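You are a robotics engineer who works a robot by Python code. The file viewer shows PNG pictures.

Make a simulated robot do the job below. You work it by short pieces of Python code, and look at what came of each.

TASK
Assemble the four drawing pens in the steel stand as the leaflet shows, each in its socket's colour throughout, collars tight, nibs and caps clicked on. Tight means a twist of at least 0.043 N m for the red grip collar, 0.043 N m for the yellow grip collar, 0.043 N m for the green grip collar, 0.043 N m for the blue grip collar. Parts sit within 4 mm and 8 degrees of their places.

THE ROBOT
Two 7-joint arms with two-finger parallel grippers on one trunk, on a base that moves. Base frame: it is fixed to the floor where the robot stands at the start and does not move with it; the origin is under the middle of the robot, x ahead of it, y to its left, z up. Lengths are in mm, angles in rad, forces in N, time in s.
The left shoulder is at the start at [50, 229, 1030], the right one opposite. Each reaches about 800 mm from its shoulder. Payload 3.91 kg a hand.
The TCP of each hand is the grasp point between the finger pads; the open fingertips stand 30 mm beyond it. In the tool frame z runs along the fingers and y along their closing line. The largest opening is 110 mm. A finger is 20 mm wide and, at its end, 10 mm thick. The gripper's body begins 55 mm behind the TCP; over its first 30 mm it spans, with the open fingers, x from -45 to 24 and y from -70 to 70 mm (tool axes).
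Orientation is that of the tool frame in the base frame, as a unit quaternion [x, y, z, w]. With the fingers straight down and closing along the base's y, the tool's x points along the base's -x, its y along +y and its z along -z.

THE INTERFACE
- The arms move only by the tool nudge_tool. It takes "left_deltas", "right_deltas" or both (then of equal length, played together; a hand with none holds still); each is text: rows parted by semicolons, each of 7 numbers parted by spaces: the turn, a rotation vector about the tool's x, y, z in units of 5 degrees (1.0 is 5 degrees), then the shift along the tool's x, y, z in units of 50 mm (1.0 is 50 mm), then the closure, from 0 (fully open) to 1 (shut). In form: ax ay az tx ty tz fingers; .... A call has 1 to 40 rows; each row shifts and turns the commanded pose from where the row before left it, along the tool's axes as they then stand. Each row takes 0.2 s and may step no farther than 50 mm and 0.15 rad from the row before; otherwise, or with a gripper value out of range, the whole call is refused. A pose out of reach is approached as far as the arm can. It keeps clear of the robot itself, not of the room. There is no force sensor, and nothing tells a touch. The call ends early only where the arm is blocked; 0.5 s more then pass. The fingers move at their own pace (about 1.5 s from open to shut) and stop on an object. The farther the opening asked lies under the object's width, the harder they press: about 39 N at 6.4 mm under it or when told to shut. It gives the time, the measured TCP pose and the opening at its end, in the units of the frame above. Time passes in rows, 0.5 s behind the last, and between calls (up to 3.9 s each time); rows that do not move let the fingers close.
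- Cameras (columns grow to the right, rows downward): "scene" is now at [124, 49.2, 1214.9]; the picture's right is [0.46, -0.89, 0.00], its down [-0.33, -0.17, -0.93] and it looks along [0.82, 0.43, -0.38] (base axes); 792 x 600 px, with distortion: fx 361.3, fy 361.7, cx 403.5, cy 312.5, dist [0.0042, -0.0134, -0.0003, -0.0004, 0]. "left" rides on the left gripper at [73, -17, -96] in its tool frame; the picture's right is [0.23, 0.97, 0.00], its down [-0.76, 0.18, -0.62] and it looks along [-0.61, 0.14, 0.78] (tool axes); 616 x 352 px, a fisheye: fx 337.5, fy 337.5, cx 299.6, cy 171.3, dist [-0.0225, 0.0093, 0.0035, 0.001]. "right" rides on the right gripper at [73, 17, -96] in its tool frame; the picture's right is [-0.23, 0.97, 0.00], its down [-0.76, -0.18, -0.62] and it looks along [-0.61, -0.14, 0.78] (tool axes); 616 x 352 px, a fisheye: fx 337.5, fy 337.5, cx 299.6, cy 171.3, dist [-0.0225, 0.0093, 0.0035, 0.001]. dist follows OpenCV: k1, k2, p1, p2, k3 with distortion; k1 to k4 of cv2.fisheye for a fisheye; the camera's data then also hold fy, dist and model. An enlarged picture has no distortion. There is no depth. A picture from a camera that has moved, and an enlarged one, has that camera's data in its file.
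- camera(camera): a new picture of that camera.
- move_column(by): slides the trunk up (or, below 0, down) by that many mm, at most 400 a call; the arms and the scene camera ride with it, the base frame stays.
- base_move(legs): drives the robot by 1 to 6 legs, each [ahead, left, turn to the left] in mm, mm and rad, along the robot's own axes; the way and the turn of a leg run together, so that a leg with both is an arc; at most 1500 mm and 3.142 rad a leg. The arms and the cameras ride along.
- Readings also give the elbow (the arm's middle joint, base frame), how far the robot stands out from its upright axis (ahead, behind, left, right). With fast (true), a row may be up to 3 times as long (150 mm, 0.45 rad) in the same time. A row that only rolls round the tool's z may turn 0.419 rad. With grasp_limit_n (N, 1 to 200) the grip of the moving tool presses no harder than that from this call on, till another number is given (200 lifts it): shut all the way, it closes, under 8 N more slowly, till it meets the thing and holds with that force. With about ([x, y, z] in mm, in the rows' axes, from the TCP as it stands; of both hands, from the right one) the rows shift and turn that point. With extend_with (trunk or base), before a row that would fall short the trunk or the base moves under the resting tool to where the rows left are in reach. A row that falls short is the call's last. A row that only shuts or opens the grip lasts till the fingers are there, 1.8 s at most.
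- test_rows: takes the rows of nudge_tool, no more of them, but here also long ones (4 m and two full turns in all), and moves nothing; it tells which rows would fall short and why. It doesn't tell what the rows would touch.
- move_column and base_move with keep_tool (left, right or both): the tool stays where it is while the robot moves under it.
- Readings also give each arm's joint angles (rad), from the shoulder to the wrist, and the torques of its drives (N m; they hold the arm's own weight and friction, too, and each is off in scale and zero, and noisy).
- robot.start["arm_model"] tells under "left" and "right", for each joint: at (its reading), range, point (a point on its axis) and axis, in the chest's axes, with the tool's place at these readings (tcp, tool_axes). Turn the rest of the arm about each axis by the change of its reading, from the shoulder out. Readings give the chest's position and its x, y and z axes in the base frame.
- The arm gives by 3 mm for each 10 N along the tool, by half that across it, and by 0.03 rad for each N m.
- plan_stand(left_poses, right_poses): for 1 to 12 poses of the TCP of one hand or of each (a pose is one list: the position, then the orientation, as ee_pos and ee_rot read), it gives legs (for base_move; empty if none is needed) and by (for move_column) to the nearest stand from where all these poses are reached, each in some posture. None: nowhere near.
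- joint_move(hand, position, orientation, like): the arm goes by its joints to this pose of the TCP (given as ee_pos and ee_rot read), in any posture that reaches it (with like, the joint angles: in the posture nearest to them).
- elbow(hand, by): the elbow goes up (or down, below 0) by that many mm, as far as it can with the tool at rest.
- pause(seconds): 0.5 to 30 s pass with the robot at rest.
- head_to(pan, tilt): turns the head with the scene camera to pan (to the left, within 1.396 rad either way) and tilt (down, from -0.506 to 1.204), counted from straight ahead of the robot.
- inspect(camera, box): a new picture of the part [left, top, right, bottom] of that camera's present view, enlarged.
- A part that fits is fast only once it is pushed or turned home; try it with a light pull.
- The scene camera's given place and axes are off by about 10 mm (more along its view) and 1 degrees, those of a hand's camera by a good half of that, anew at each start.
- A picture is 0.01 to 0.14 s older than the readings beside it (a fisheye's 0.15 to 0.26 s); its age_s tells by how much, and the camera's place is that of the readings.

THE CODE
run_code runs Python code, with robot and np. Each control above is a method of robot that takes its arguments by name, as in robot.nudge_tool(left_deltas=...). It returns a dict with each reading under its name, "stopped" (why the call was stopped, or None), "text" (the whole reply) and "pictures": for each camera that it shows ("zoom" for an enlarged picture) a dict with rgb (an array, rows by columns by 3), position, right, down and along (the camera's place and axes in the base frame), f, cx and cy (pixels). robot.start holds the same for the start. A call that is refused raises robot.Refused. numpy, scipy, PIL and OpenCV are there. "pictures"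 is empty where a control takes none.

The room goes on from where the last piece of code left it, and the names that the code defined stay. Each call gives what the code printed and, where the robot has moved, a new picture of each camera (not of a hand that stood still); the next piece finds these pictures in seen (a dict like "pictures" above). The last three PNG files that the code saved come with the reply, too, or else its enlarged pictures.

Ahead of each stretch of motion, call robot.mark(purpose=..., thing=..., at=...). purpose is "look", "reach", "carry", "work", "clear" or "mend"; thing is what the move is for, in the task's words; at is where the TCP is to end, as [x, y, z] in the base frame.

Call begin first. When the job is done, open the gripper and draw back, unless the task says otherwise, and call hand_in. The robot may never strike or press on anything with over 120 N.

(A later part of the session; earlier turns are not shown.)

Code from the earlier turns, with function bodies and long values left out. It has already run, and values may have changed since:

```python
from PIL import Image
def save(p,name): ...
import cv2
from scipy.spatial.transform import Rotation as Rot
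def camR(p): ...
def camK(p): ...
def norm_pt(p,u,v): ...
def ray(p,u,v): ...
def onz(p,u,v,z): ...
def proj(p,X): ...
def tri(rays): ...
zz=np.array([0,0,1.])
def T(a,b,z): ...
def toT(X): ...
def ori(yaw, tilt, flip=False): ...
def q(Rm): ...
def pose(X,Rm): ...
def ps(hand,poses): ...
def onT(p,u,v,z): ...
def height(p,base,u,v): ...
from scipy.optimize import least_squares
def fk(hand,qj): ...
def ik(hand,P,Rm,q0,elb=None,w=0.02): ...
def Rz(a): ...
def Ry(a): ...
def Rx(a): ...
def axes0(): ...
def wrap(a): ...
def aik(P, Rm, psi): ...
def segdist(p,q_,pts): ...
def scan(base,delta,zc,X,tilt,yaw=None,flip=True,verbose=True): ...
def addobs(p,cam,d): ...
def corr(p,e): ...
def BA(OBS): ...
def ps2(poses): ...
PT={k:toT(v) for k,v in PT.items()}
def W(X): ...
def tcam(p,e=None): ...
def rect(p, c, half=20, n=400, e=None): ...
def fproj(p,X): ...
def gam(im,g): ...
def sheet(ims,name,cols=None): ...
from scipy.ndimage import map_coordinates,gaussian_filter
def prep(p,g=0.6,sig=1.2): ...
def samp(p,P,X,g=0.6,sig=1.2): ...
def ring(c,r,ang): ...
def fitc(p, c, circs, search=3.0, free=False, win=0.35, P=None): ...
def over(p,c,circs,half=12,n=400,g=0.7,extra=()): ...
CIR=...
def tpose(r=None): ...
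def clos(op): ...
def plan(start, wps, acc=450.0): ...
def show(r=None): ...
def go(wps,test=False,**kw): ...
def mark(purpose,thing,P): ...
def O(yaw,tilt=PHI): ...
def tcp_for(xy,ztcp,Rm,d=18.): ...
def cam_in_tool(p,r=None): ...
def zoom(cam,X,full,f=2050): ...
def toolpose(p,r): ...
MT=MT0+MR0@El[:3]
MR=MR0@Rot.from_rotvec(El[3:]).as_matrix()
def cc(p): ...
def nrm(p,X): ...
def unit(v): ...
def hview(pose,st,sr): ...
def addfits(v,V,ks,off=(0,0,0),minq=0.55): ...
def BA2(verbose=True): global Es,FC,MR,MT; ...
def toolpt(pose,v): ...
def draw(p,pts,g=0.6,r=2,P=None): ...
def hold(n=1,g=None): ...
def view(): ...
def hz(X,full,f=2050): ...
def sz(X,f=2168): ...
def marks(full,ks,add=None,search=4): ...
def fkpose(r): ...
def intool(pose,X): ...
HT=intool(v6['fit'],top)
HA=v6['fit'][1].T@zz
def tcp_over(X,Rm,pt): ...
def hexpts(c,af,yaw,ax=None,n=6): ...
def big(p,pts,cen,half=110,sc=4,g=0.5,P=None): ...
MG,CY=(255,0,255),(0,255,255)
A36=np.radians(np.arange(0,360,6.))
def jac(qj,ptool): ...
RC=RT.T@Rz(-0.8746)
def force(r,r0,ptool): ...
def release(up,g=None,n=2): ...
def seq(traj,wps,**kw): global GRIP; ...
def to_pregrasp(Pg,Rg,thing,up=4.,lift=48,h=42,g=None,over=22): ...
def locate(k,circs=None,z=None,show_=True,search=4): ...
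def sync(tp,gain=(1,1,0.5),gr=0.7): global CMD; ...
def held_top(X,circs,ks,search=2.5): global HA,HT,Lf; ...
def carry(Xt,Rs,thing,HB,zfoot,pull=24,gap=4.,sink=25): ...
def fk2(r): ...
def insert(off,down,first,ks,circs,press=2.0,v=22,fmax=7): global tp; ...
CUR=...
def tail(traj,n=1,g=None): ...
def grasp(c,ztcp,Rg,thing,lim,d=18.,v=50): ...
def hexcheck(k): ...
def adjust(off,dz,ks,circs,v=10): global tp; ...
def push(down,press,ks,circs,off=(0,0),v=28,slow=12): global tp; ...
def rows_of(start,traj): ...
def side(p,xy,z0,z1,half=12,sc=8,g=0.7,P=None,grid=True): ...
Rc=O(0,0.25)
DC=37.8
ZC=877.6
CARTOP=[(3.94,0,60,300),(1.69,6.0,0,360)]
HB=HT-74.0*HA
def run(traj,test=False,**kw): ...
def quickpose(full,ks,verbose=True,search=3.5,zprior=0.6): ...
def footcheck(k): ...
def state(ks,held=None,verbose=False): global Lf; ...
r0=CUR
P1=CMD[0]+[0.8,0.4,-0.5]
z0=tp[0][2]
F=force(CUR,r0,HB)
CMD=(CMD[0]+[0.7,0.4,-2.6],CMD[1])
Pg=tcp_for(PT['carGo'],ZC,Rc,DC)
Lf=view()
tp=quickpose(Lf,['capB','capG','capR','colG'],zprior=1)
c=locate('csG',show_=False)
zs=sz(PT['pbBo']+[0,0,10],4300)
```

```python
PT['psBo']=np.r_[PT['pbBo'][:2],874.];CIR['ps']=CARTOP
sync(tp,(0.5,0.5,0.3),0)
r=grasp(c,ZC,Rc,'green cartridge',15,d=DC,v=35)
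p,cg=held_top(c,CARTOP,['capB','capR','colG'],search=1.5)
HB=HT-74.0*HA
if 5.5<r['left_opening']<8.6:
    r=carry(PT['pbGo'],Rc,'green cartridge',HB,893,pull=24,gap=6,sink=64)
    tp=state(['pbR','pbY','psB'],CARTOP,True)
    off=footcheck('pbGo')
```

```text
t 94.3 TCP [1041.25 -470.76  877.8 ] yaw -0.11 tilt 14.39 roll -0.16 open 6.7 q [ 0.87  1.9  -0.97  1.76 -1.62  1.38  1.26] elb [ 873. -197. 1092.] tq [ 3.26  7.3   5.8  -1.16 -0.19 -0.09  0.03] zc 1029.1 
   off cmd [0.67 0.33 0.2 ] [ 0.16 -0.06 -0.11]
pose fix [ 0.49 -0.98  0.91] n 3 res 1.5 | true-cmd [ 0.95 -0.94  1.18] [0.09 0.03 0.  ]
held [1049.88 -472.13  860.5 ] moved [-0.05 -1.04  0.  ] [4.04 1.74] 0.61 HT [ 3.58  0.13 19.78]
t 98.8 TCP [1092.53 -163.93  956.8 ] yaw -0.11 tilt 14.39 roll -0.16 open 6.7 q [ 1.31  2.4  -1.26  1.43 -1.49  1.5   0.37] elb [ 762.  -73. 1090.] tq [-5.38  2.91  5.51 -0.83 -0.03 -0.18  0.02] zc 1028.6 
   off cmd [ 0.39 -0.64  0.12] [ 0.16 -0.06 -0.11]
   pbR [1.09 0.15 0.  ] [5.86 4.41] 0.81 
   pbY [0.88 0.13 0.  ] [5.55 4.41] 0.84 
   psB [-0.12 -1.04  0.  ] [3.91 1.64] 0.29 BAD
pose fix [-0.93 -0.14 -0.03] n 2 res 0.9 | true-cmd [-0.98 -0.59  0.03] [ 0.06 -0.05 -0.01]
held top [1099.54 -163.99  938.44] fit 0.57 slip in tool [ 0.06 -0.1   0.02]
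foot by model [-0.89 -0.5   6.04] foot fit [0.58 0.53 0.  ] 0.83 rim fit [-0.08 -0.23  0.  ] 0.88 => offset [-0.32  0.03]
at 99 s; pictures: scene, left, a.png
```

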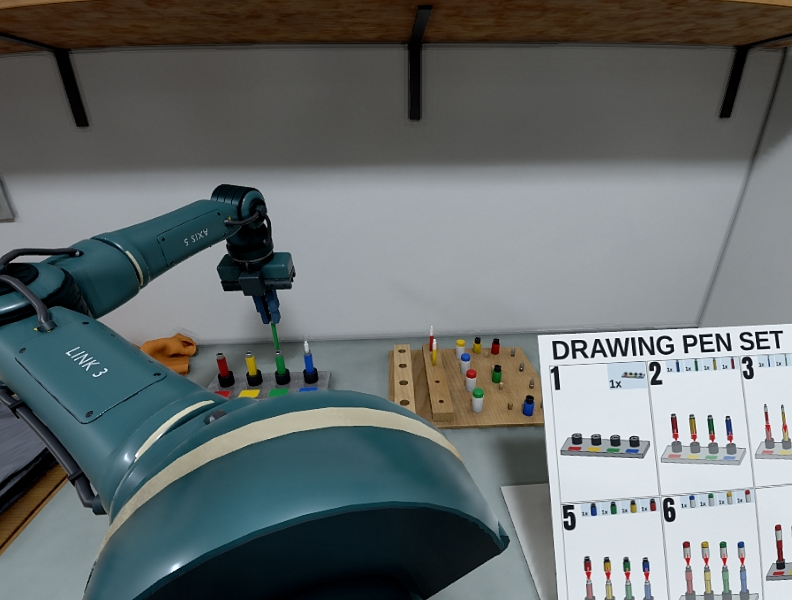

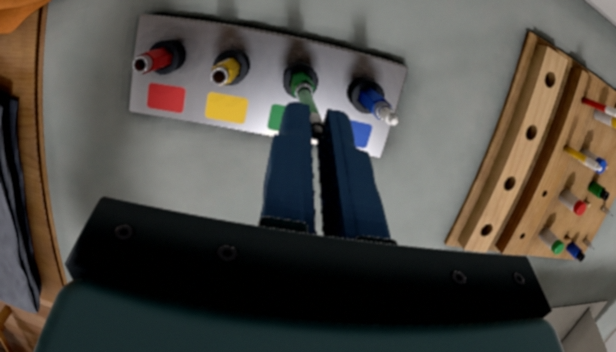

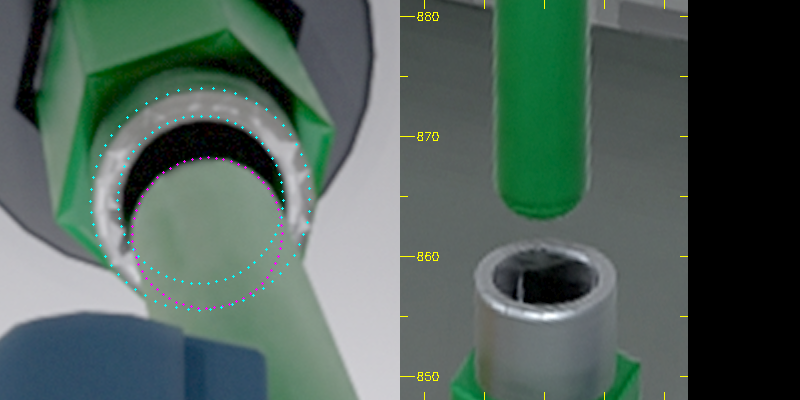

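```python
def cart_in(k,off,ks):
    global tp
    r0=CUR;gap=toolpt(tp,HB)[2]-PT[k][2];z0=tp[0][2];d1=gap+7
    P1=CMD[0]+[-off[0],-off[1],-min(2,gap/2)]
    run(tail(plan(CMD,[dict(P=P1,v=12),dict(P=np.r_[P1[:2],CMD[0][2]-d1],v=16)]),1))
    tp=state(ks,CARTOP);F=force(CUR,r0,HB);print('F',F,'went',z0-tp[0][2],'of',d1,'foot',toolpt(tp,HB)-PT[k])
    if not(F[2]<4 and z0-tp[0][2]>d1-3): print('HELD UP');return False
    dn=toolpt(tp,HT)[2]-873.0
    run(tail(plan(CMD,[dict(P=CMD[0]+[0,0,-dn+6],v=55),dict(P=CMD[0]+[0,0,-dn],v=16)]),1))
    tp=state(ks,CARTOP);F=force(CUR,r0,HB);print('F',F,'shoulder',toolpt(tp,HT))
    return abs(toolpt(tp,HT)[2]-874)<2.5
ok=cart_in('pbGo',(-0.2,0.2),['pbR','pbY'])
if ok:
    Pg=tcp_for(PT['carYo'],ZC,Rc,DC)
    r=to_pregrasp(Pg,Rc,'yellow cartridge',up=1.0,h=25,g=clos(26),over=22,lift=34)
    Lf=view();tp=quickpose(Lf,['capB','capY','colR','colG'],zprior=1)
    c=locate('csY')
```

```text
t 100.5 TCP [1091.49 -163.78  945.  ] yaw -0.12 tilt 14.36 roll -0.05 open 6.7 q [ 1.33  2.4  -1.29  1.44 -1.5   1.47  0.38] elb [ 761.  -74. 1086.] tq [-5.22  2.75  5.26 -0.48 -0.07 -0.2   0.03] zc 1028.6 
   off cmd [-0.84 -0.3   1.36] [ 0.05 -0.04 -0.12]
pose fix [-0.13  0.3  -0.05] n 2 res 0.7 | true-cmd [-0.87  0.05  0.93] [ 0.04 -0.04  0.03]
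held top [1099.84 -163.55  926.29] fit 0.59 slip in tool [ 0.06 -0.11  0.02]
F [-0.29 -0.01  0.97] went 12.141534334327162 of 13.03807860384336 foot [-0.62 -0.09 -6.11]
t 102.6 TCP [1090.56 -162.69  893.2 ] yaw 0.10 tilt 14.58 roll 0.03 open 6.7 q [ 1.4   2.41 -1.44  1.49 -1.55  1.36  0.4 ] elb [ 756.  -67. 1066.] tq [-5.54  1.04  4.18 -0.22 -0.01  0.06  0.05] zc 1027.8 
   off cmd [-1.78  0.79  2.86] [-0.03 -0.25  0.1 ]
pose fix [ 0.29  0.18 -0.67] n 2 res 0.8 | true-cmd [-1.82  0.84  1.81] [-0.01 -0.25  0.08]
held top [1098.97 -162.76  873.92] fit 0.53 slip in tool [-0.03 -0.2  -0.01]
F [-0.2   0.18  4.67] shoulder [1098.97 -162.76  873.92]
t 103.7 TCP [1090.96 -161.11  892.6 ] yaw 0.10 tilt 14.58 roll 0.03 open 25.6 q [ 1.4   2.41 -1.44  1.49 -1.54  1.36  0.4 ] elb [ 760.  -69. 1067.] tq [-5.59  1.53  5.45 -0.15 -0.07 -0.25 -0.01] zc 1027.7 
   off cmd [-1.38  2.37  1.26] [-0.03 -0.25  0.1 ]
t 107.4 TCP [1099.78 -470.82  904.8 ] yaw 0.10 tilt 14.58 roll 0.03 open 25.6 q [ 1.03  1.77 -0.96  1.49 -1.7   1.53  1.06] elb [ 890. -219. 1060.] tq [ 4.45  6.69  5.67 -0.42 -0.19 -0.12  0.  ] zc 1029.6 
   off cmd [-0.78  2.09  2.2 ] [-0.03 -0.25  0.1 ]
   capB [-0.45  0.63  0.  ] [9.28] 1.0 
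   capY [-0.67  1.05  0.  ] [9.28] 1.0 
   colR [-0.34  0.53  0.  ] [6.76] 1.0 
   colG [-0.55  0.17  0.  ] [6.76] 1.0 
pose fix [ 0.55 -0.74 -0.18] n 4 res 2.9 | true-cmd [-0.61  0.96  2.  ] [-0.02 -0.21  0.03]
found csY [1110.06 -472.79  860.5 ] moved [0.15 0.12 0.  ] [3.95 1.69] 0.85
at 107 s; pictures: scene, left, a.png
```

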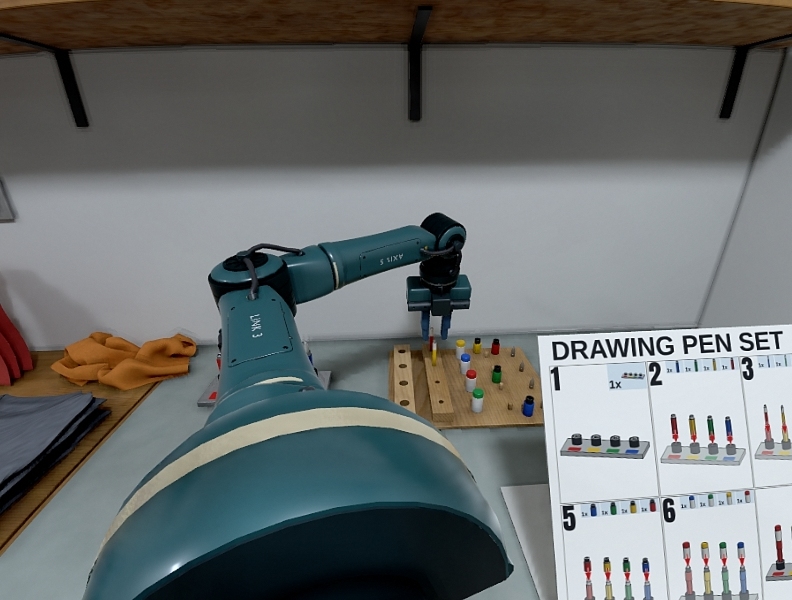

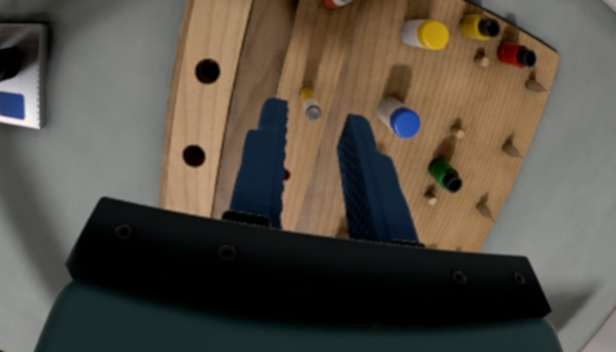

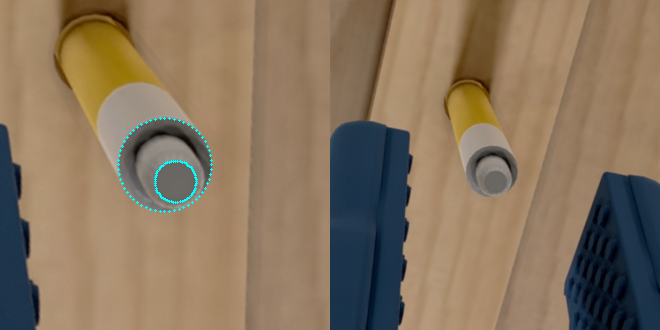

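```python
def fitlab(full,k,verbose=True):
    X=PT['lab'+k].copy();X[2]=791.3;p=hz(X,full,1700);n=300;half=24
    im=rect(p,X,half,n).astype(float);im=gaussian_filter(im,(1,1,0));s=im.sum(2)+30;ch=im/s[...,None]
    ref=np.median(ch[130:170,130:170].reshape(-1,3),0);gray=np.array([1,1,1])*np.median(ch[130:170,130:170].sum(2))/3
    d=((ch-gray)@(ref-gray))/((ref-gray)@(ref-gray));res=np.linalg.norm(ch-gray-d[...,None]*(ref-gray),axis=-1)
    m=((d>0.5)&(res<0.6*np.linalg.norm(ref-gray))).astype('uint8');nl,lb=cv2.connectedComponents(m);m=lb==lb[150,150]
    yy,xx=np.nonzero(m);sc=2*half/n;area=m.sum()*sc*sc
    (cx,cy),(w,h),ang=cv2.minAreaRect(np.c_[xx,yy].astype('float32'));w,h=sorted((w*sc,h*sc))
    c=np.array([X[0]-(yy.mean()-(n-1)/2)*sc,X[1]-(xx.mean()-(n-1)/2)*sc,X[2]])
    if verbose: print('  lab',k,c,'area',round(area),round(w,1),round(h,1))
    return p,c,area,w,h
sync(tp,(0.5,0.5,0.4),0)
r=grasp(c,ZC,Rc,'yellow cartridge',15,d=DC,v=35)
p,cg=held_top(c,CARTOP,['capB','capY','colR','colG'],search=1.5)
HB=HT-74.0*HA
if 5.5<r['left_opening']<8.6:
    r=carry(PT['pbYo'],Rc,'yellow cartridge',HB,893,pull=24,gap=5.5,sink=64)
    tp=state(['pbR'],CARTOP,True)
    off=footcheck('pbYo')
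    for k in 'RGB': fitlab(Lf,k)
```

```text
t 110.3 TCP [1099.26 -472.9   879.9 ] yaw 0.10 tilt 14.58 roll 0.03 open 6.4 q [ 1.07  1.76 -1.07  1.5  -1.7   1.46  1.08] elb [ 893. -221. 1061.] tq [ 4.09  6.    5.39 -0.25 -0.21 -0.08  0.02] zc 1029.7 
   off cmd [-1.45 -0.11  2.3 ] [-0.03 -0.25  0.1 ]
pose fix [ 0.69 -0.74  0.34] n 4 res 2.5 | true-cmd [-0.62 -0.32  2.33] [ 0.01 -0.25  0.03]
held [1110.01 -473.24  860.5 ] moved [-0.05 -0.45  0.  ] [4.   1.69] 0.67 HT [ 4.71  0.14 21.3 ]
t 115.0 TCP [1092.21 -106.22  957.6 ] yaw 0.10 tilt 14.58 roll 0.03 open 6.4 q [ 1.45  2.42 -1.24  1.3  -1.6   1.59  0.21] elb [ 756.  -66. 1061.] tq [-6.54  0.68  5.28 -0.13 -0.01 -0.23 -0.02] zc 1029.4 
   off cmd [0.69 1.1  0.23] [-0.03 -0.25  0.1 ]
   pbR [0.83 0.24 0.  ] [5.59 4.41] 0.84 
pose fix [-0.81 -0.24  0.03] n 1 res 0.1 | true-cmd [-0.36  0.65 -0.06] [-0.06 -0.13  0.13]
held top [1101.04 -106.8   937.87] fit 0.62 slip in tool [ 0.02 -0.02  0.  ]
foot by model [-0.14  0.57  5.47] foot fit [0.48 0.47 0.  ] 0.97 rim fit [ 0.03 -0.12  0.  ] 0.82 => offset [0.34 1.04]
  lab R [1063.31  -51.64  791.3 ] area 825 23.4 35.7
  lab G [1056.09 -159.25  791.3 ] area 970 28.2 62.9
  lab B [1062.27 -219.78  791.3 ] area 826 23.4 35.7
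at 115 s; pictures: scene, left, a.png
```

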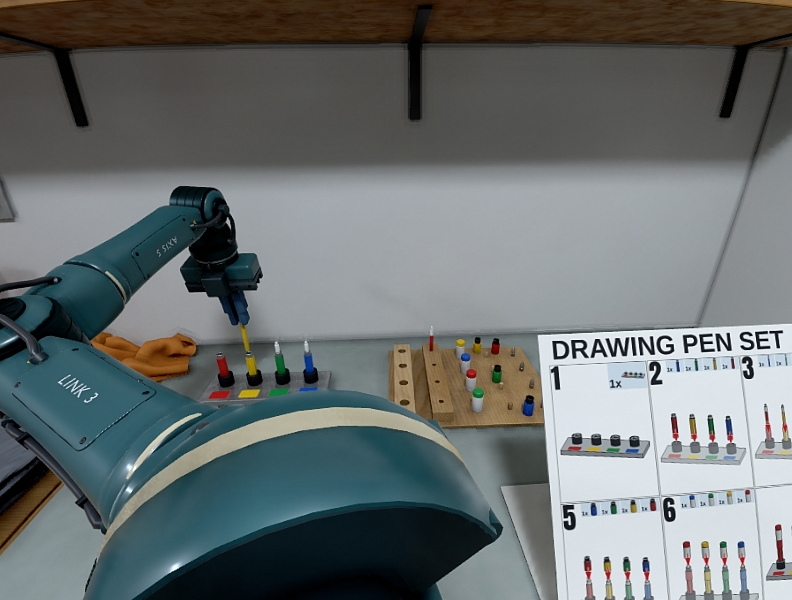

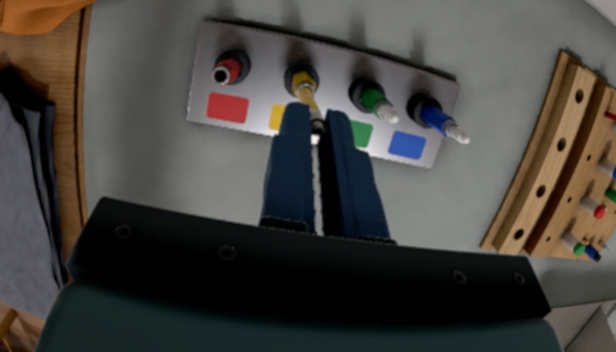

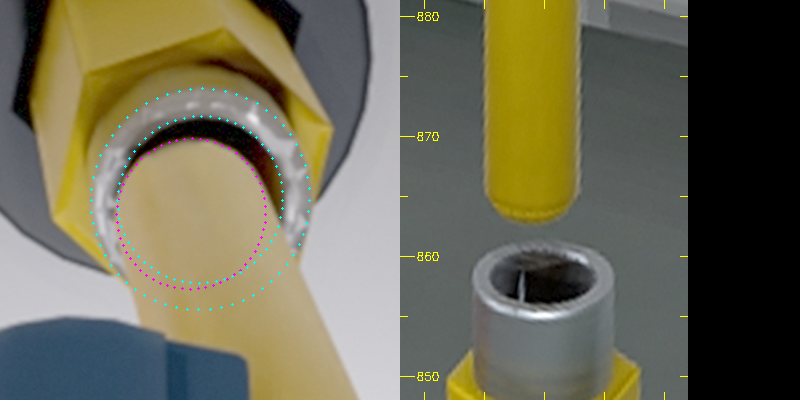

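```python
for i,k in enumerate('RYGB'): PT['lab'+k+'o']=np.array([1063.35-i*0.38,-51.7-56.0*i,791.3])
def quickpose(full,ks,verbose=True,search=3.5,zprior=0.6):
    obs=[]
    for k in ks:
        X=PT[k+'o']
        if k[:3]=='lab':
            z,c,ar,w,h=fitlab(full,k[3],False);ok=abs(ar-825)<22 and abs(w-23.4)<0.6 and abs(h-35.7)<0.7;rad=(round(w,1),round(h,1));inl=round(ar)
        else:
            z=hz(X,full);cs=CIR[k[:-1]];c,rad,inl=fitc(z,X,cs,free=True,search=search);ok=inl>=0.55 and abs(rad[-1]/cs[-1][0]-1)<0.05
        if ok: obs.append((X,nrm(z,c)))
        if verbose or not ok: print('  ',k,c-X,rad,inl,'' if ok else 'BAD')
    P0,R0=full['tool']
    def f(d):
        R=Rot.from_rotvec(d[3:]).as_matrix()@R0;o=P0+d[:3]+R@MT
        return np.concatenate([(unit((X-o)@(R@MR))-dr)/0.0005 for X,dr in obs]+[d[:3]/np.array([1,1,zprior]),d[3:]/0.001])
    s=least_squares(f,np.zeros(6),loss='soft_l1',f_scale=1.5,x_scale='jac');d=s.x
    full['tool']=(P0+d[:3],Rot.from_rotvec(d[3:]).as_matrix()@R0)
    print('pose fix',d[:3],'n',len(obs),'res',np.abs(s.fun[:-6]).max().round(1) if obs else None,'| true-cmd',full['tool'][0]-CMD[0],np.degrees(Rot.from_matrix(full['tool'][1]@CMD[1].T).as_rotvec()))
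    return full['tool']
ok=cart_in('pbYo',(0.15,0.85),['pbR','labR','labB'])
if ok:
    Pg=tcp_for(PT['carRo'],ZC,Rc,DC)
    r=to_pregrasp(Pg,Rc,'red cartridge',up=1.0,h=25,g=clos(26),over=22,lift=34)
    Lf=view();tp=quickpose(Lf,['capY','colR','colY'],zprior=1)
    c=locate('csR')
```

```text
t 116.7 TCP [1090.37 -107.57  944.8 ] yaw 0.10 tilt 14.47 roll 0.00 open 6.4 q [ 1.48  2.42 -1.26  1.32 -1.62  1.58  0.21] elb [ 757.  -65. 1052.] tq [-7.08  0.27  5.03  0.22 -0.02 -0.29  0.03] zc 1027.9 
   off cmd [-0.99  0.59 -0.11] [-0.   -0.14  0.1 ]
pose fix [ 0.46 -0.2   0.08] n 3 res 0.8 | true-cmd [-0.73 -0.02  0.1 ] [-0.09 -0.17  0.07]
held top [1100.53 -108.35  925.56] fit 0.61 slip in tool [ 0.01 -0.03  0.  ]
F [-0.35  0.1   0.67] went 12.311002506329146 of 12.467292184693974 foot [-0.6  -1.01 -6.84]
t 118.8 TCP [1091.37 -107.81  894.6 ] yaw 0.10 tilt 14.58 roll 0.03 open 6.4 q [ 1.56  2.44 -1.41  1.37 -1.65  1.47  0.24] elb [ 749.  -58. 1034.] tq [-6.37 -0.15  4.61  0.43  0.08 -0.03  0.03] zc 1027.9 
   off cmd [-0.    0.36  2.26] [-0.03 -0.25  0.1 ]
pose fix [-0.53 -0.99 -1.19] n 3 res 0.7 | true-cmd [-1.14 -0.72  1.01] [-0.06 -0.22  0.14]
held top [1100.14 -109.02  873.92] fit 0.65 slip in tool [-0.   -0.01 -0.  ]
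F [0.32 0.43 1.89] shoulder [1100.14 -109.02  873.92]
t 119.5 TCP [1091.46 -107.85  894.5 ] yaw 0.09 tilt 14.11 roll 0.04 open 25.4 q [ 1.55  2.44 -1.41  1.37 -1.65  1.48  0.23] elb [ 750.  -60. 1034.] tq [-6.86 -1.04  5.37  0.05 -0.02 -0.21 -0.01] zc 1027.9 
   off cmd [0.09 0.32 1.16] [-0.04  0.21  0.09]
t 123.6 TCP [1162.73 -476.33  903.4 ] yaw 0.11 tilt 14.13 roll -0.07 open 25.4 q [ 1.21  1.57 -1.    1.13 -1.85  1.6   0.83] elb [ 906. -267. 1030.] tq [ 5.56  4.25  4.76  0.76 -0.16 -0.13 -0.03] zc 1028.1 
   off cmd [ 1.95 -1.36  0.8 ] [0.07 0.19 0.11]
   capY [-0.05  0.89  0.  ] [9.33] 1.0 
   colR [-0.06 -0.02  0.  ] [6.68] 0.67 
   colY [-0.44  0.52  0.  ] [6.75] 1.0 
pose fix [-0.04 -1.31 -1.08] n 3 res 2.7 | true-cmd [ 1.44 -2.51 -0.6 ] [0.03 0.23 0.11]
found csR [1170.44 -475.28  860.5 ] moved [ 0.31 -0.31  0.  ] [3.95 1.68] 0.91
at 124 s; pictures: scene, left, a.png
```

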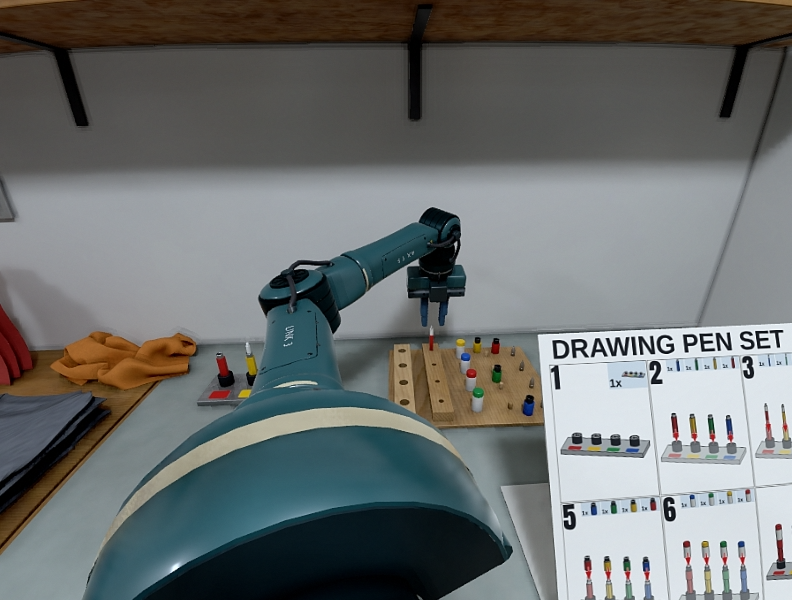

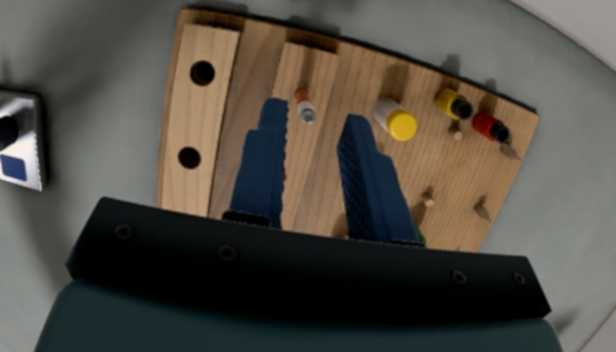

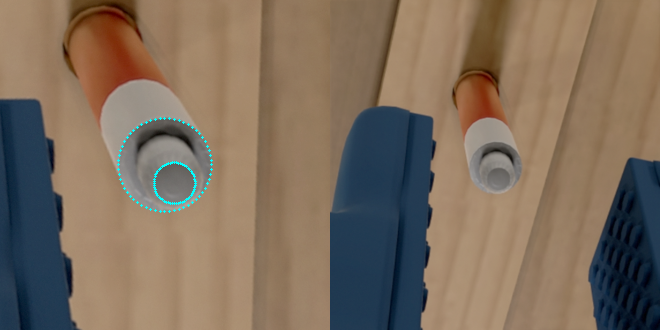

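```python
sync(tp,(0.5,0.5,0.3),0)
r=grasp(c,ZC,Rc,'red cartridge',15,d=DC,v=35)
p,cg=held_top(c,CARTOP,['capY','colR','colY'],search=1.5)
HB=HT-74.0*HA
if 5.5<r['left_opening']<8.6:
    r=carry(PT['pbRo'],Rc,'red cartridge',HB,893,pull=24,gap=5.5,sink=64)
    tp=state(['labG','labB'],CARTOP,True)
    off=footcheck('pbRo')
```

```text
t 126.4 TCP [1161.73 -474.44  878.4 ] yaw 0.11 tilt 14.13 roll -0.07 open 6.8 q [ 1.15  1.59 -1.05  1.14 -1.79  1.51  0.85] elb [ 902. -262. 1034.] tq [ 5.41  5.26  4.97  0.5  -0.15 -0.12  0.01] zc 1028.1 
   off cmd [0.64 0.84 0.8 ] [0.07 0.19 0.11]
pose fix [ 0.48 -1.09 -0.45] n 3 res 5.6 | true-cmd [ 1.37 -0.05  0.2 ] [0.07 0.21 0.09]
held [1170.27 -475.25  860.5 ] moved [-0.17  0.03  0.  ] [3.97 1.69] 0.67 HT [ 3.36 -0.05 18.68]
t 131.5 TCP [1092.42  -49.74  956.9 ] yaw 0.11 tilt 14.13 roll -0.07 open 6.8 q [ 1.55  2.4  -1.19  1.13 -1.73  1.66  0.01] elb [ 757.  -67. 1045.] tq [-7.94 -0.53  4.48  0.87  0.03 -0.22 -0.01] zc 1034.4 
   off cmd [-0.86  1.62  1.73] [0.07 0.19 0.11]
   labG [0.32 0.47 0.  ] (23.3, 35.7) 820 
   labB [0.28 0.37 0.  ] (23.4, 35.9) 829 
pose fix [-0.29 -0.4   0.02] n 2 res 0.2 | true-cmd [-1.06  1.42  1.66] [0.04 0.21 0.09]
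held top [1100.03  -49.86  939.53] fit 0.53 slip in tool [0.01 0.02 0.  ]
foot by model [-1.39  1.5   7.13] foot fit [0.49 0.12 0.  ] 0.83 rim fit [0.16 0.09 0.  ] 0.88 => offset [-0.91  1.62]
at 132 s; pictures: scene, left, a.png
```

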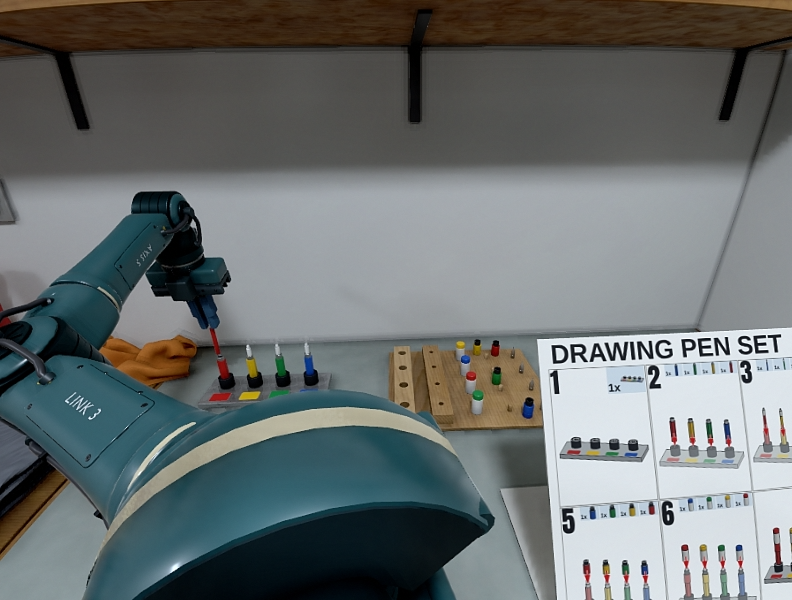

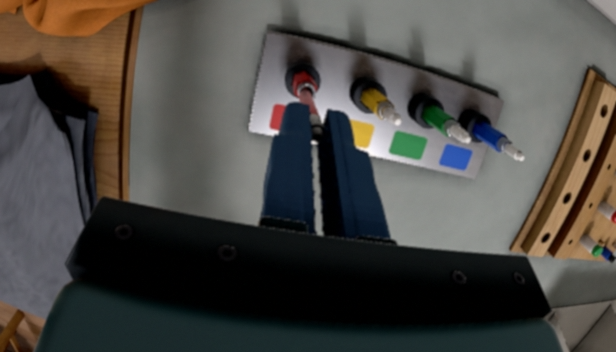

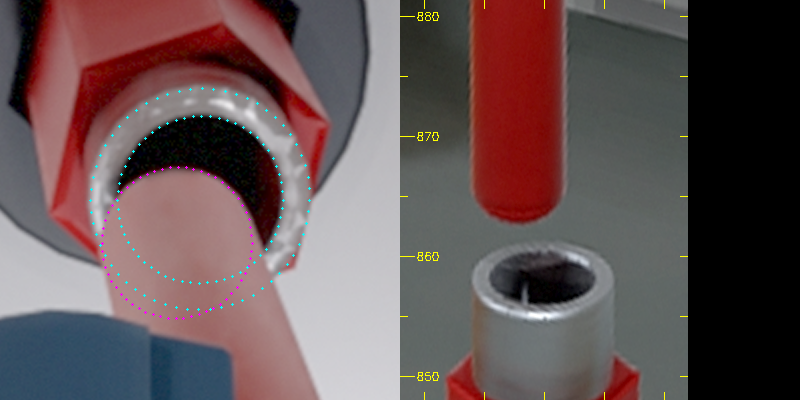

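```python
adjust((-0.9,1.25),4,['labG','labB'],CARTOP)
off=footcheck('pbRo')-[0.16,0.09,0]
if np.hypot(*off[:2])<1.0:
    ok=cart_in('pbRo',off[:2]*0.5,['labG','labB']);print(ok)
```

```text
t 132.8 TCP [1092.92  -51.29  951.1 ] yaw 0.11 tilt 14.13 roll -0.07 open 6.8 q [ 1.57  2.39 -1.19  1.13 -1.74  1.67  0.02] elb [ 762.  -68. 1038.] tq [-6.98 -0.85  4.55  1.19  0.03 -0.33  0.02] zc 1029.6 
   off cmd [-1.26  1.32 -0.07] [0.07 0.19 0.11]
pose fix [ 0.32 -0.42  0.03] n 2 res 0.2 | true-cmd [-1.16  0.75 -0.26] [0.   0.16 0.08]
held top [1100.85  -51.81  933.62] fit 0.53 slip in tool [0.01 0.02 0.  ]
asked [ 0.9  -1.25 -4.  ] got [ 0.81 -1.93 -5.92]
foot by model [-0.52 -0.49  1.22] foot fit [0.42 0.13 0.  ] 0.8 rim fit [ 0.17 -0.25  0.  ] 0.88 => offset [-0.09 -0.36]
t 134.1 TCP [1093.16  -51.73  944.4 ] yaw 0.11 tilt 14.13 roll -0.07 open 6.8 q [ 1.58  2.4  -1.21  1.14 -1.74  1.65  0.02] elb [ 762.  -66. 1036.] tq [-7.81 -0.72  4.52  1.   -0.01 -0.22  0.  ] zc 1029.7 
   off cmd [-1.15  0.66  1.44] [0.07 0.19 0.11]
pose fix [-0.14 -0.08 -0.12] n 2 res 0.3 | true-cmd [-1.54  0.6   0.76] [0.02 0.22 0.16]
held top [1100.57  -51.71  926.42] fit 0.55 slip in tool [0.01 0.02 0.  ]
F [ 0.58 -0.22 -0.8 ] went 7.192713286059075 of 8.215448744547416 foot [-0.86 -0.38 -5.98]
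t 136.2 TCP [1093.42  -51.63  892.8 ] yaw 0.10 tilt 14.36 roll -0.02 open 6.8 q [ 1.68  2.43 -1.36  1.19 -1.77  1.55  0.03] elb [ 751.  -61. 1011.] tq [-6.58 -1.61  3.26  0.76 -0.05  0.06  0.02] zc 1029.8 
   off cmd [-0.88  0.76  3.26] [ 0.02 -0.03  0.1 ]
   labG [-0.56 -0.16  0.  ] (23.2, 35.8) 745 BAD
pose fix [-0.24 -0.03  0.04] n 1 res 0.0 | true-cmd [-1.2   0.8   2.73] [-0.01 -0.06  0.06]
held top [1101.    -51.54  875.01] fit 0.53 slip in tool [-0.01  0.02 -0.  ]
F [ 0.5  -0.07  3.67] shoulder [1101.    -51.54  875.01]
True
at 136 s; pictures: scene, left, a.png
```

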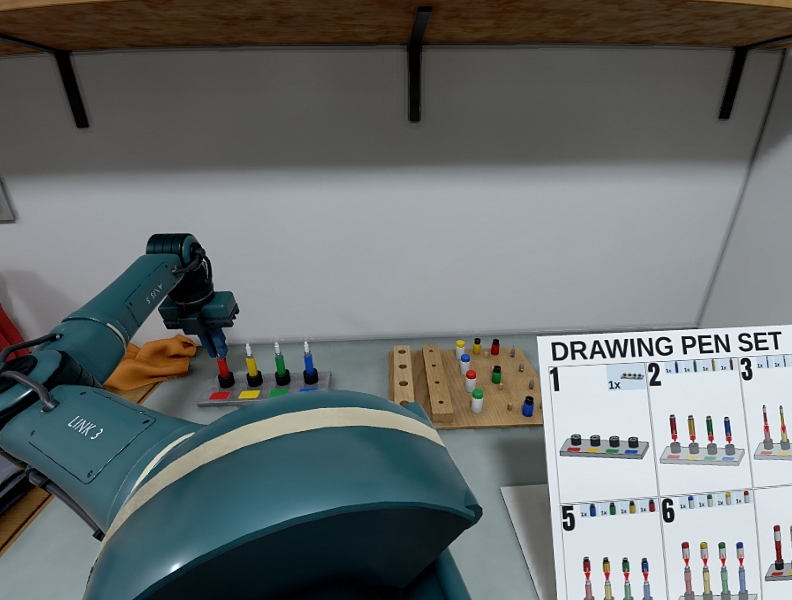

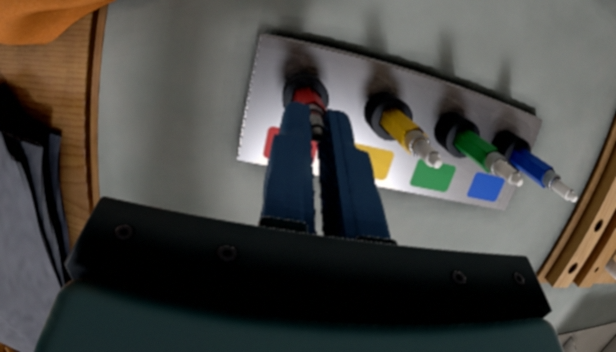

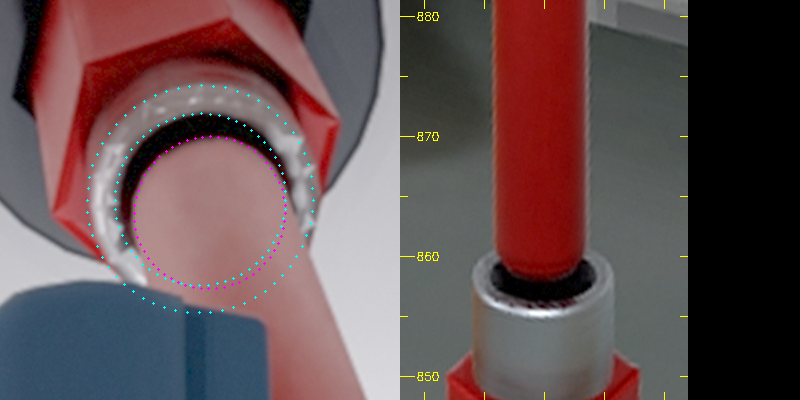

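```python
CMD=(CMD[0]+[-0.6,0.3,0.5],CMD[1])
mark('clear','let go of the red cartridge',CMD[0]+[0,0,40])
run(release(1.0,clos(22)))
PHN=0.2
def nibpose(xy,yaw,phi,xa=2.,low=788.3):
    Rm=O(yaw,phi);d=30+xa/np.tan(phi);return tcp_for(xy,low+30*np.cos(phi)+10*np.sin(phi),Rm,d),Rm,d
Pg,Rn,dn=nibpose(PT['nib1'],-65,PHN)
mark('reach','nib',Pg)
P0=CMD[0]
run(tail(plan(CMD,[dict(P=P0+[0,0,16],v=90),dict(P=P0+[0,0,44],blend=22),dict(P=[1074,-150,940],R=O(-5,0.23),v=160)]),1))
Lf=view();tp=quickpose(Lf,['labR','labY','labG','labB'],zprior=1)
ims=[];PS={}
for k in 'RYGB':
    X=np.r_[PT['pb'+k+'o'][:2],874.];p=hz(X,Lf)
    a=fitc(p,X+[0,0,6],[(1.69,0,0,360)],free=True,search=1.5);b=fitc(p,X,[(3.94,0,70,290)],free=True,search=1.5);e=fitc(p,PT['pb'+k+'o'],[(5.85,0,100,260)],search=1.)
    print(k,'flat',a[0]-X,a[1:],'shoulder',b[0]-X,b[1:],'barrel',e[0]-X,e[2]);PS[k]=b[0]
    ims.append(over(p,b[0],CARTOP,10,300))
sheet(ims,'a.png')
```

```text
t 136.9 TCP [1092.47  -51.08  890.  ] yaw 0.09 tilt 14.33 roll 0.09 open 21.8 q [ 1.68  2.43 -1.36  1.19 -1.77  1.55  0.03] elb [ 755.  -61. 1008.] tq [-7.67 -2.41  4.92  1.07  0.03 -0.23  0.04] zc 1029.6 
   off cmd [-1.24  1.01 -1.04] [-0.09 -0.01  0.09]
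t 139.2 TCP [1073.55 -147.28  941.5 ] yaw -4.85 tilt 13.32 roll -0.12 open 21.8 q [ 1.63  2.41 -1.26  1.49 -1.72  1.7   0.26] elb [ 760.  -62. 1025.] tq [-5.7  -1.82  5.37  0.5   0.   -0.22 -0.01] zc 1030.1 
   off cmd [-0.45  2.72  1.5 ] [ 0.11 -0.15  0.15]
   labR [-0.12  0.36  0.  ] (23.4, 35.7) 826 
   labY [-0.02  0.55  0.  ] (23.5, 35.9) 827 
   labG [-0.06  0.41  0.  ] (23.2, 35.7) 816 
   labB [-2.89  2.91  0.  ] (36.2, 41.9) 998 BAD
pose fix [ 0.08 -0.44  0.08] n 3 res 0.8 | true-cmd [-0.86  1.73  1.21] [ 0.08 -0.13  0.15]
R flat [-0.31  0.08  6.  ] (array([1.81]), 0.56) shoulder [-0.08 -0.08  0.  ] (array([4.01]), 0.8) barrel [ -1.09   0.84 -15.6 ] 0.4
Y flat [ 0.8  -1.68  6.  ] (array([1.88]), 0.41) shoulder [-0.55 -0.74  0.  ] (array([4.06]), 0.65) barrel [  0.52  -1.   -15.6 ] 0.6
G flat [1.48 1.7  6.  ] (array([1.6]), 0.39) shoulder [0.14 0.05 0.  ] (array([4.05]), 0.69) barrel [  0.14  -0.22 -15.6 ] 0.82
B flat [0.94 1.6  6.  ] (array([1.56]), 0.44) shoulder [-0.83 -1.07  0.  ] (array([3.97]), 0.85) barrel [ -0.14  -0.81 -15.6 ] 0.78
at 139 s; pictures: scene, left, a.png
```

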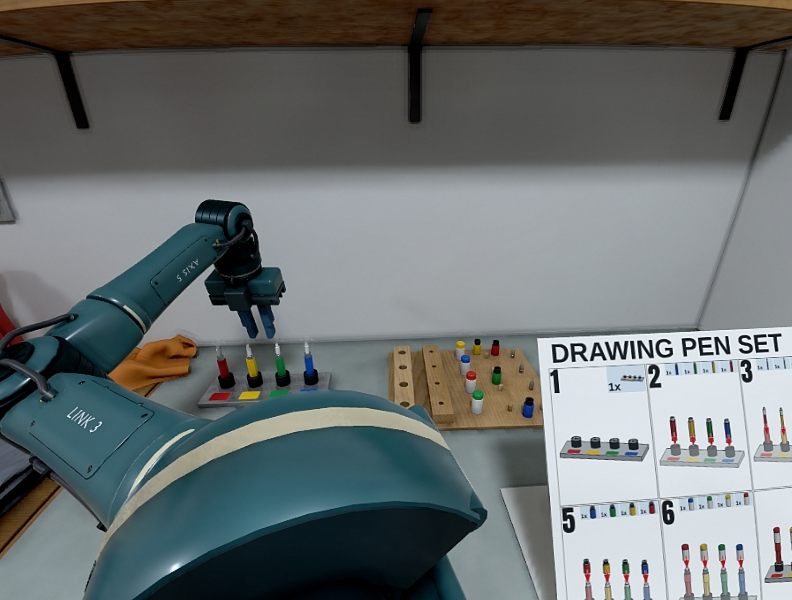

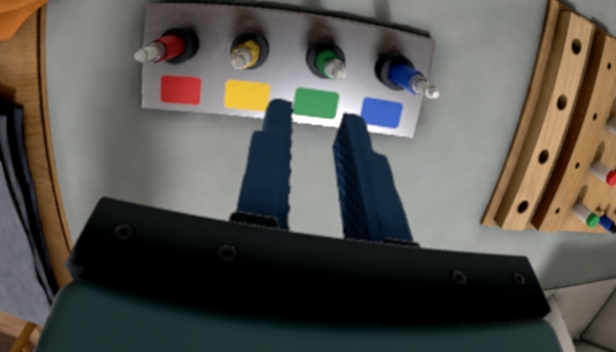

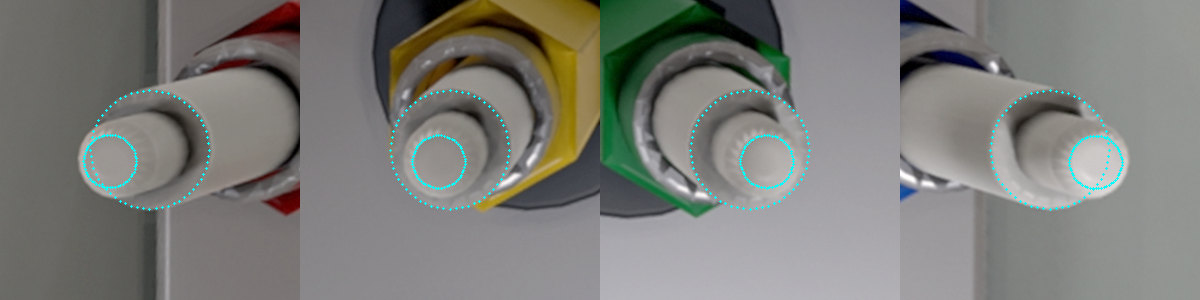

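```python
for k in 'RYGB': PT['ps'+k+'o']=PS[k].copy()
def armclear(P,Rm,psis=(1.2,1.57,1.9)):
    C=np.array([367.4,-343.4,1030.]);lf=np.array([np.array([635,-525,782.])+s*np.array([147,0,263.])+np.array([0,-t,0]) for s in np.linspace(0,1,15) for t in np.linspace(0,450,20)])
    out=[]
    for psi in psis:
        s=[x for x in aik(RC.T@(P-C),RC.T@Rm,psi) if x[5]>0]
        if s:
            pts=fk('left',s[0])[2]@RC.T+C;out.append((psi,round(min(segdist(pts[1],pts[3],lf),segdist(pts[3],pts[5],lf),segdist(pts[5],P,lf))),s[0].round(2)))
    return out
print(armclear(Pg,Rn))
def travel(Pg,Rg,h,over=26,g=None,pre=()):
    w=list(pre)+[dict(P=Pg+[0,0,h+over],R=Rg,blend=min(22,over-6)),dict(P=Pg+[0,0,h+10],v=90),dict(P=Pg+[0,0,h],v=30)]
    if g is not None: w[-3]['g']=g
    return tail(plan(CMD,w),1)
tr=travel(Pg,Rn,40,g=clos(19));run(tr,test=True);r=run(tr)
Lf=view();tp=quickpose(Lf,['colB','capG','colG','capR'],zprior=1)
NIBTOP=[(4.5,0,0,360)]
X=np.r_[PT['nib1'][:2],799.5];p=hz(X,Lf);save(p,'a.png')
print(fitc(p,X,[(4.5,0,-90,90)],free=True),fitc(p,X-[0,0,13],[(4.5,0,100,260)],free=True),fitc(p,X-[0,0,6.5],[(4.5,0,100,260)],free=True),fitc(p,X+[0,0,14.6],[(0.5,0,-90,90)],free=True,win=0.2))
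```

```text
[(1.2, 161, array([-0.74,  1.86,  0.45,  1.57, -1.41,  1.08,  0.32])), (1.57, 168, array([ 1.33,  1.41, -1.37,  1.57, -1.67,  1.34,  0.33])), (1.9, 171, array([ 0.57,  1.25, -0.39,  1.57, -1.9 ,  1.57,  0.28]))]
21 rows; every row is in reach
t 143.5 TCP [ 979.8 -645.8  859.5] yaw -64.92 tilt 11.52 roll 0.06 open 19.4 q [ 1.46  1.42 -1.4   1.57 -1.65  1.44  0.33] elb [ 911. -316. 1026.] tq [ 8.64  0.78  5.78  0.38 -0.02 -0.15  0.02] zc 1031.4 
   off cmd [-1.35  1.46 -0.19] [-0.08  0.03  0.08]
   colB [-1.32  1.53  0.  ] [6.65] 0.56 
   capG [-0.13  1.12  0.  ] [9.33] 0.23 BAD
   colG [-0.89  1.71  0.  ] [6.75] 1.0 
   capR [-2.03  0.46  0.  ] [8.85] 0.14 BAD
pose fix [ 1.08 -1.25 -0.67] n 2 res 0.2 | true-cmd [-0.35 -0.01 -1.21] [-0.1   0.17  0.13]
(array([ 984.38, -654.  ,  799.5 ]), array([4.44]), 0.84) (array([ 984.15, -653.91,  786.5 ]), array([4.57]), 0.88) (array([ 985.55, -655.  ,  793.  ]), array([4.41]), 0.88) (array([ 985.12, -654.39,  814.1 ]), array([0.33]), 0.87)
at 144 s; pictures: scene, left, a.png
```

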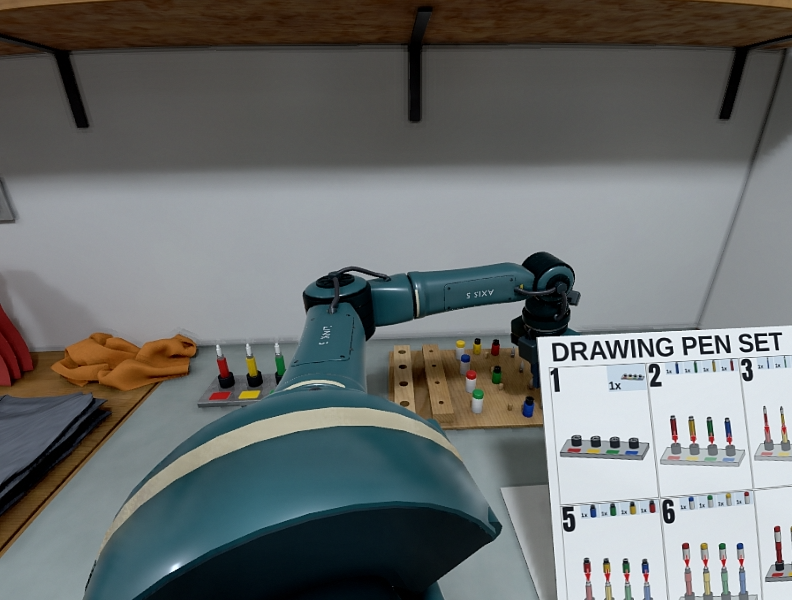

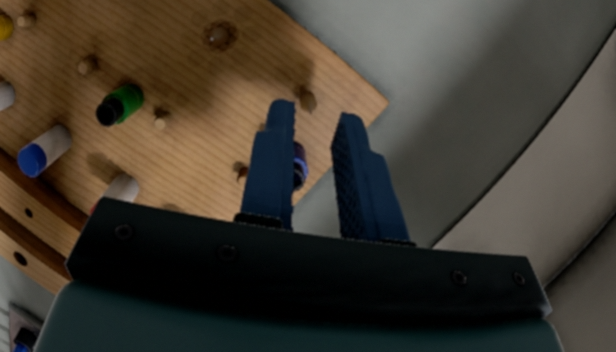

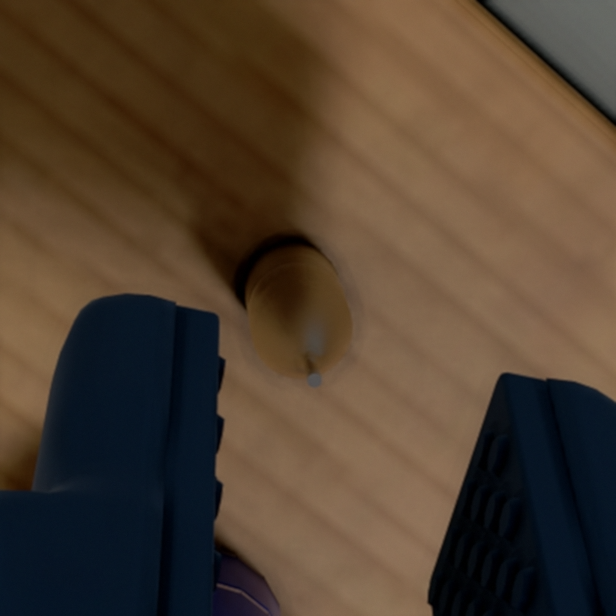

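```python
def onplane(p,u,v,z): return onz(cc(p),u,v,z)
print(onplane(p,315,380,814.4),fk2(CUR)[0]-CMD[0])
c=np.array([984.25,-653.95,786.5])
sync(tp,(0.5,0.5,0.5),0)
Pg,Rn,dn=nibpose(c,-65,PHN,low=789)
r=grasp(c,Pg[2],Rn,'nib',35,d=dn,v=45)
Lf=view();tp=quickpose(Lf,['colG','capB'],zprior=1);print(fk2(CUR)[0]-CMD[0])
p=hz(c+[0,0,15],Lf,3000);Image.fromarray(draw(p,[c+[0,0,28]]+list(ring(c,4.5,A36))+list(ring(c+[0,0,13],4.5,A36)),0.5,1)).save('a.png')
```

```text
[ 984.31 -654.05  814.4 ] [-1.24  0.63 -1.95]
t 146.3 TCP [ 980.23 -646.55  819.5 ] yaw -64.93 tilt 11.41 roll 0.10 open 7.9 q [ 1.38  1.42 -1.43  1.57 -1.66  1.33  0.34] elb [ 913. -320. 1022.] tq [ 8.31  1.77  5.76  0.47 -0.04 -0.18  0.02] zc 1031.4 
   off cmd [-0.67  0.22 -0.89] [0.   0.11 0.07]
   colG [-1.46 -0.02  0.  ] [6.79] 0.91 
   capB [-3.39 -2.77  0.  ] [9.21] 0.21 BAD
pose fix [ 1.34 -0.19  0.27] n 1 res 0.1 | true-cmd [ 0.1  -0.02 -0.47] [0.   0.17 0.18]
[-0.89  0.64 -1.42]
at 146 s; pictures: scene, left, a.png
```

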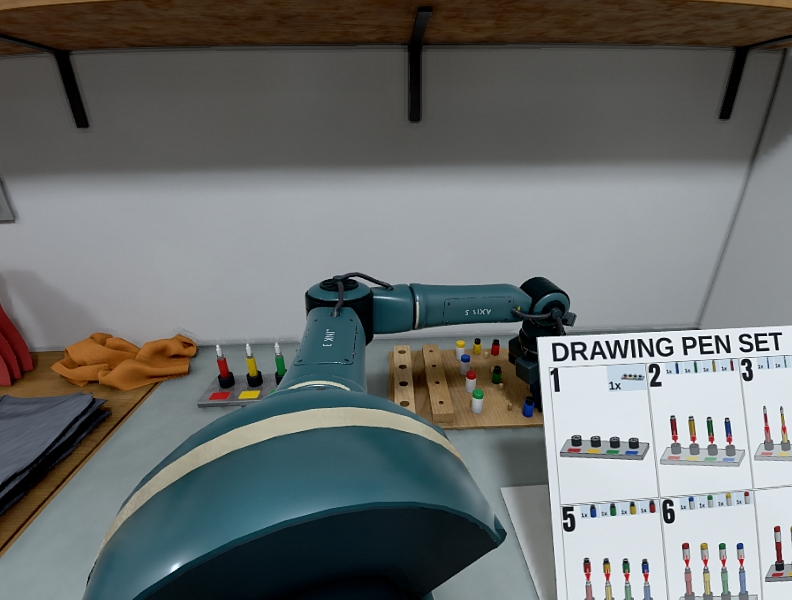

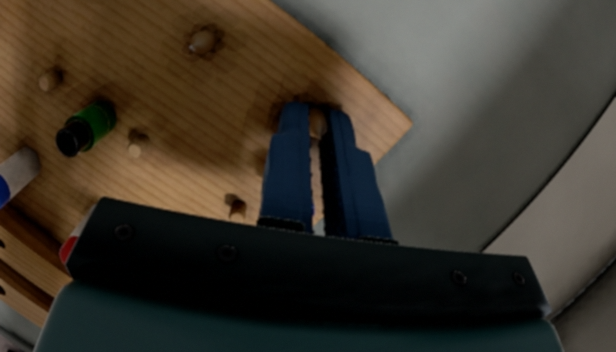

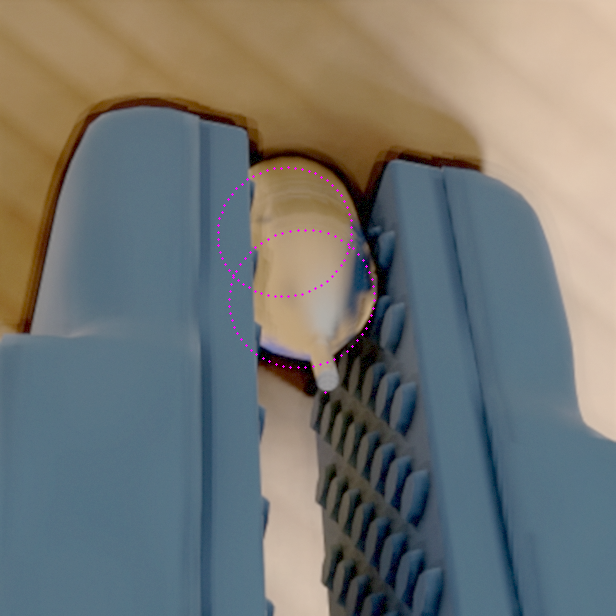

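```python
def nibhold(c,tipuv=None,p=None):
    global HT,HB,HA
    p=p or hz(c+[0,0,15],Lf,3000);t=Lf['tool']
    b=fitc(p,np.r_[c[:2],786.7],[(4.5,0,120,240)],search=1.5);HB=intool(t,np.r_[b[0][:2],786.5]);HA=t[1].T@zz
    tip=fitc(p,np.r_[b[0][:2],814.2],[(0.47,0,-100,100)],search=0.8,win=0.15);HT=intool(t,tip[0])
    print('base',b[0],b[2],'tip',tip[0],tip[2],'HB',HB,'HT',HT);return p
p=nibhold(c,p=p);print(onplane(p,328,381,814.2))
YAW=dict(B=14,G=19,Y=23,R=27)
def nibcheck(k):
    X=PT['ps'+k+'o'];bot=toolpt(tp,HB)
    z=hz(bot,Lf,2600);zs=sz(X+[0,0,10],4300)
    b=fitc(z,bot+[0,0,0.2],[(4.5,0,120,240)],search=0.6)
    print('foot - spigot top',bot-X-[0,0,6],'foot fit',b[0]-bot,b[2])
    pts=[(ring(bot,4.5,A36),MG),(ring(X,3.97,A36),CY),(ring(PT['pb'+k+'o'],5.85,A36),(255,255,0))]
    sheet([big(z,pts,X,130,1.6),side(zs,X,864,898.6,12,12)],'a.png');return bot-X-[0,0,6]
Rp=O(YAW['B'],PHN)
r=carry(PT['psBo']+[0,0,6],Rp,'nib',HB,902,pull=14,gap=5.5,sink=11)
tp=state(['labR','labY','labG'],None,True)
off=nibcheck('B')
```

```text
base [ 984.66 -654.59  786.7 ] 0.7 tip [ 984.37 -654.35  814.2 ] 0.76 HB [ 1.85 -0.09 34.46] HT [6.98 0.15 7.24]
[ 984.41 -654.47  814.2 ]
t 151.4 TCP [1089.98 -221.42  920.1 ] yaw 14.05 tilt 11.51 roll -0.21 open 7.9 q [ 1.56  2.26 -1.33  1.52 -1.72  1.66  0.79] elb [ 799.  -89. 1037.] tq [-3.78 -0.05  5.77  0.69 -0.09 -0.06  0.03] zc 1032.0 
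   off cmd [-0.85  1.16  1.19] [0.22 0.   0.05]
   labR [-0.95  0.47  0.  ] (23.3, 35.8) 822 
   labY [-1.04  0.32  0.  ] (23.6, 36.1) 839 
   labG [-1.07  0.15  0.  ] (23.3, 35.8) 825 
pose fix [ 0.87 -0.12 -0.49] n 3 res 0.4 | true-cmd [-0.1   0.93  0.32] [ 0.21 -0.06  0.09]
foot - spigot top [-0.07  1.07  5.84] foot fit [0.76 0.11 0.2 ] 0.43
at 151 s; pictures: scene, left, a.png
```

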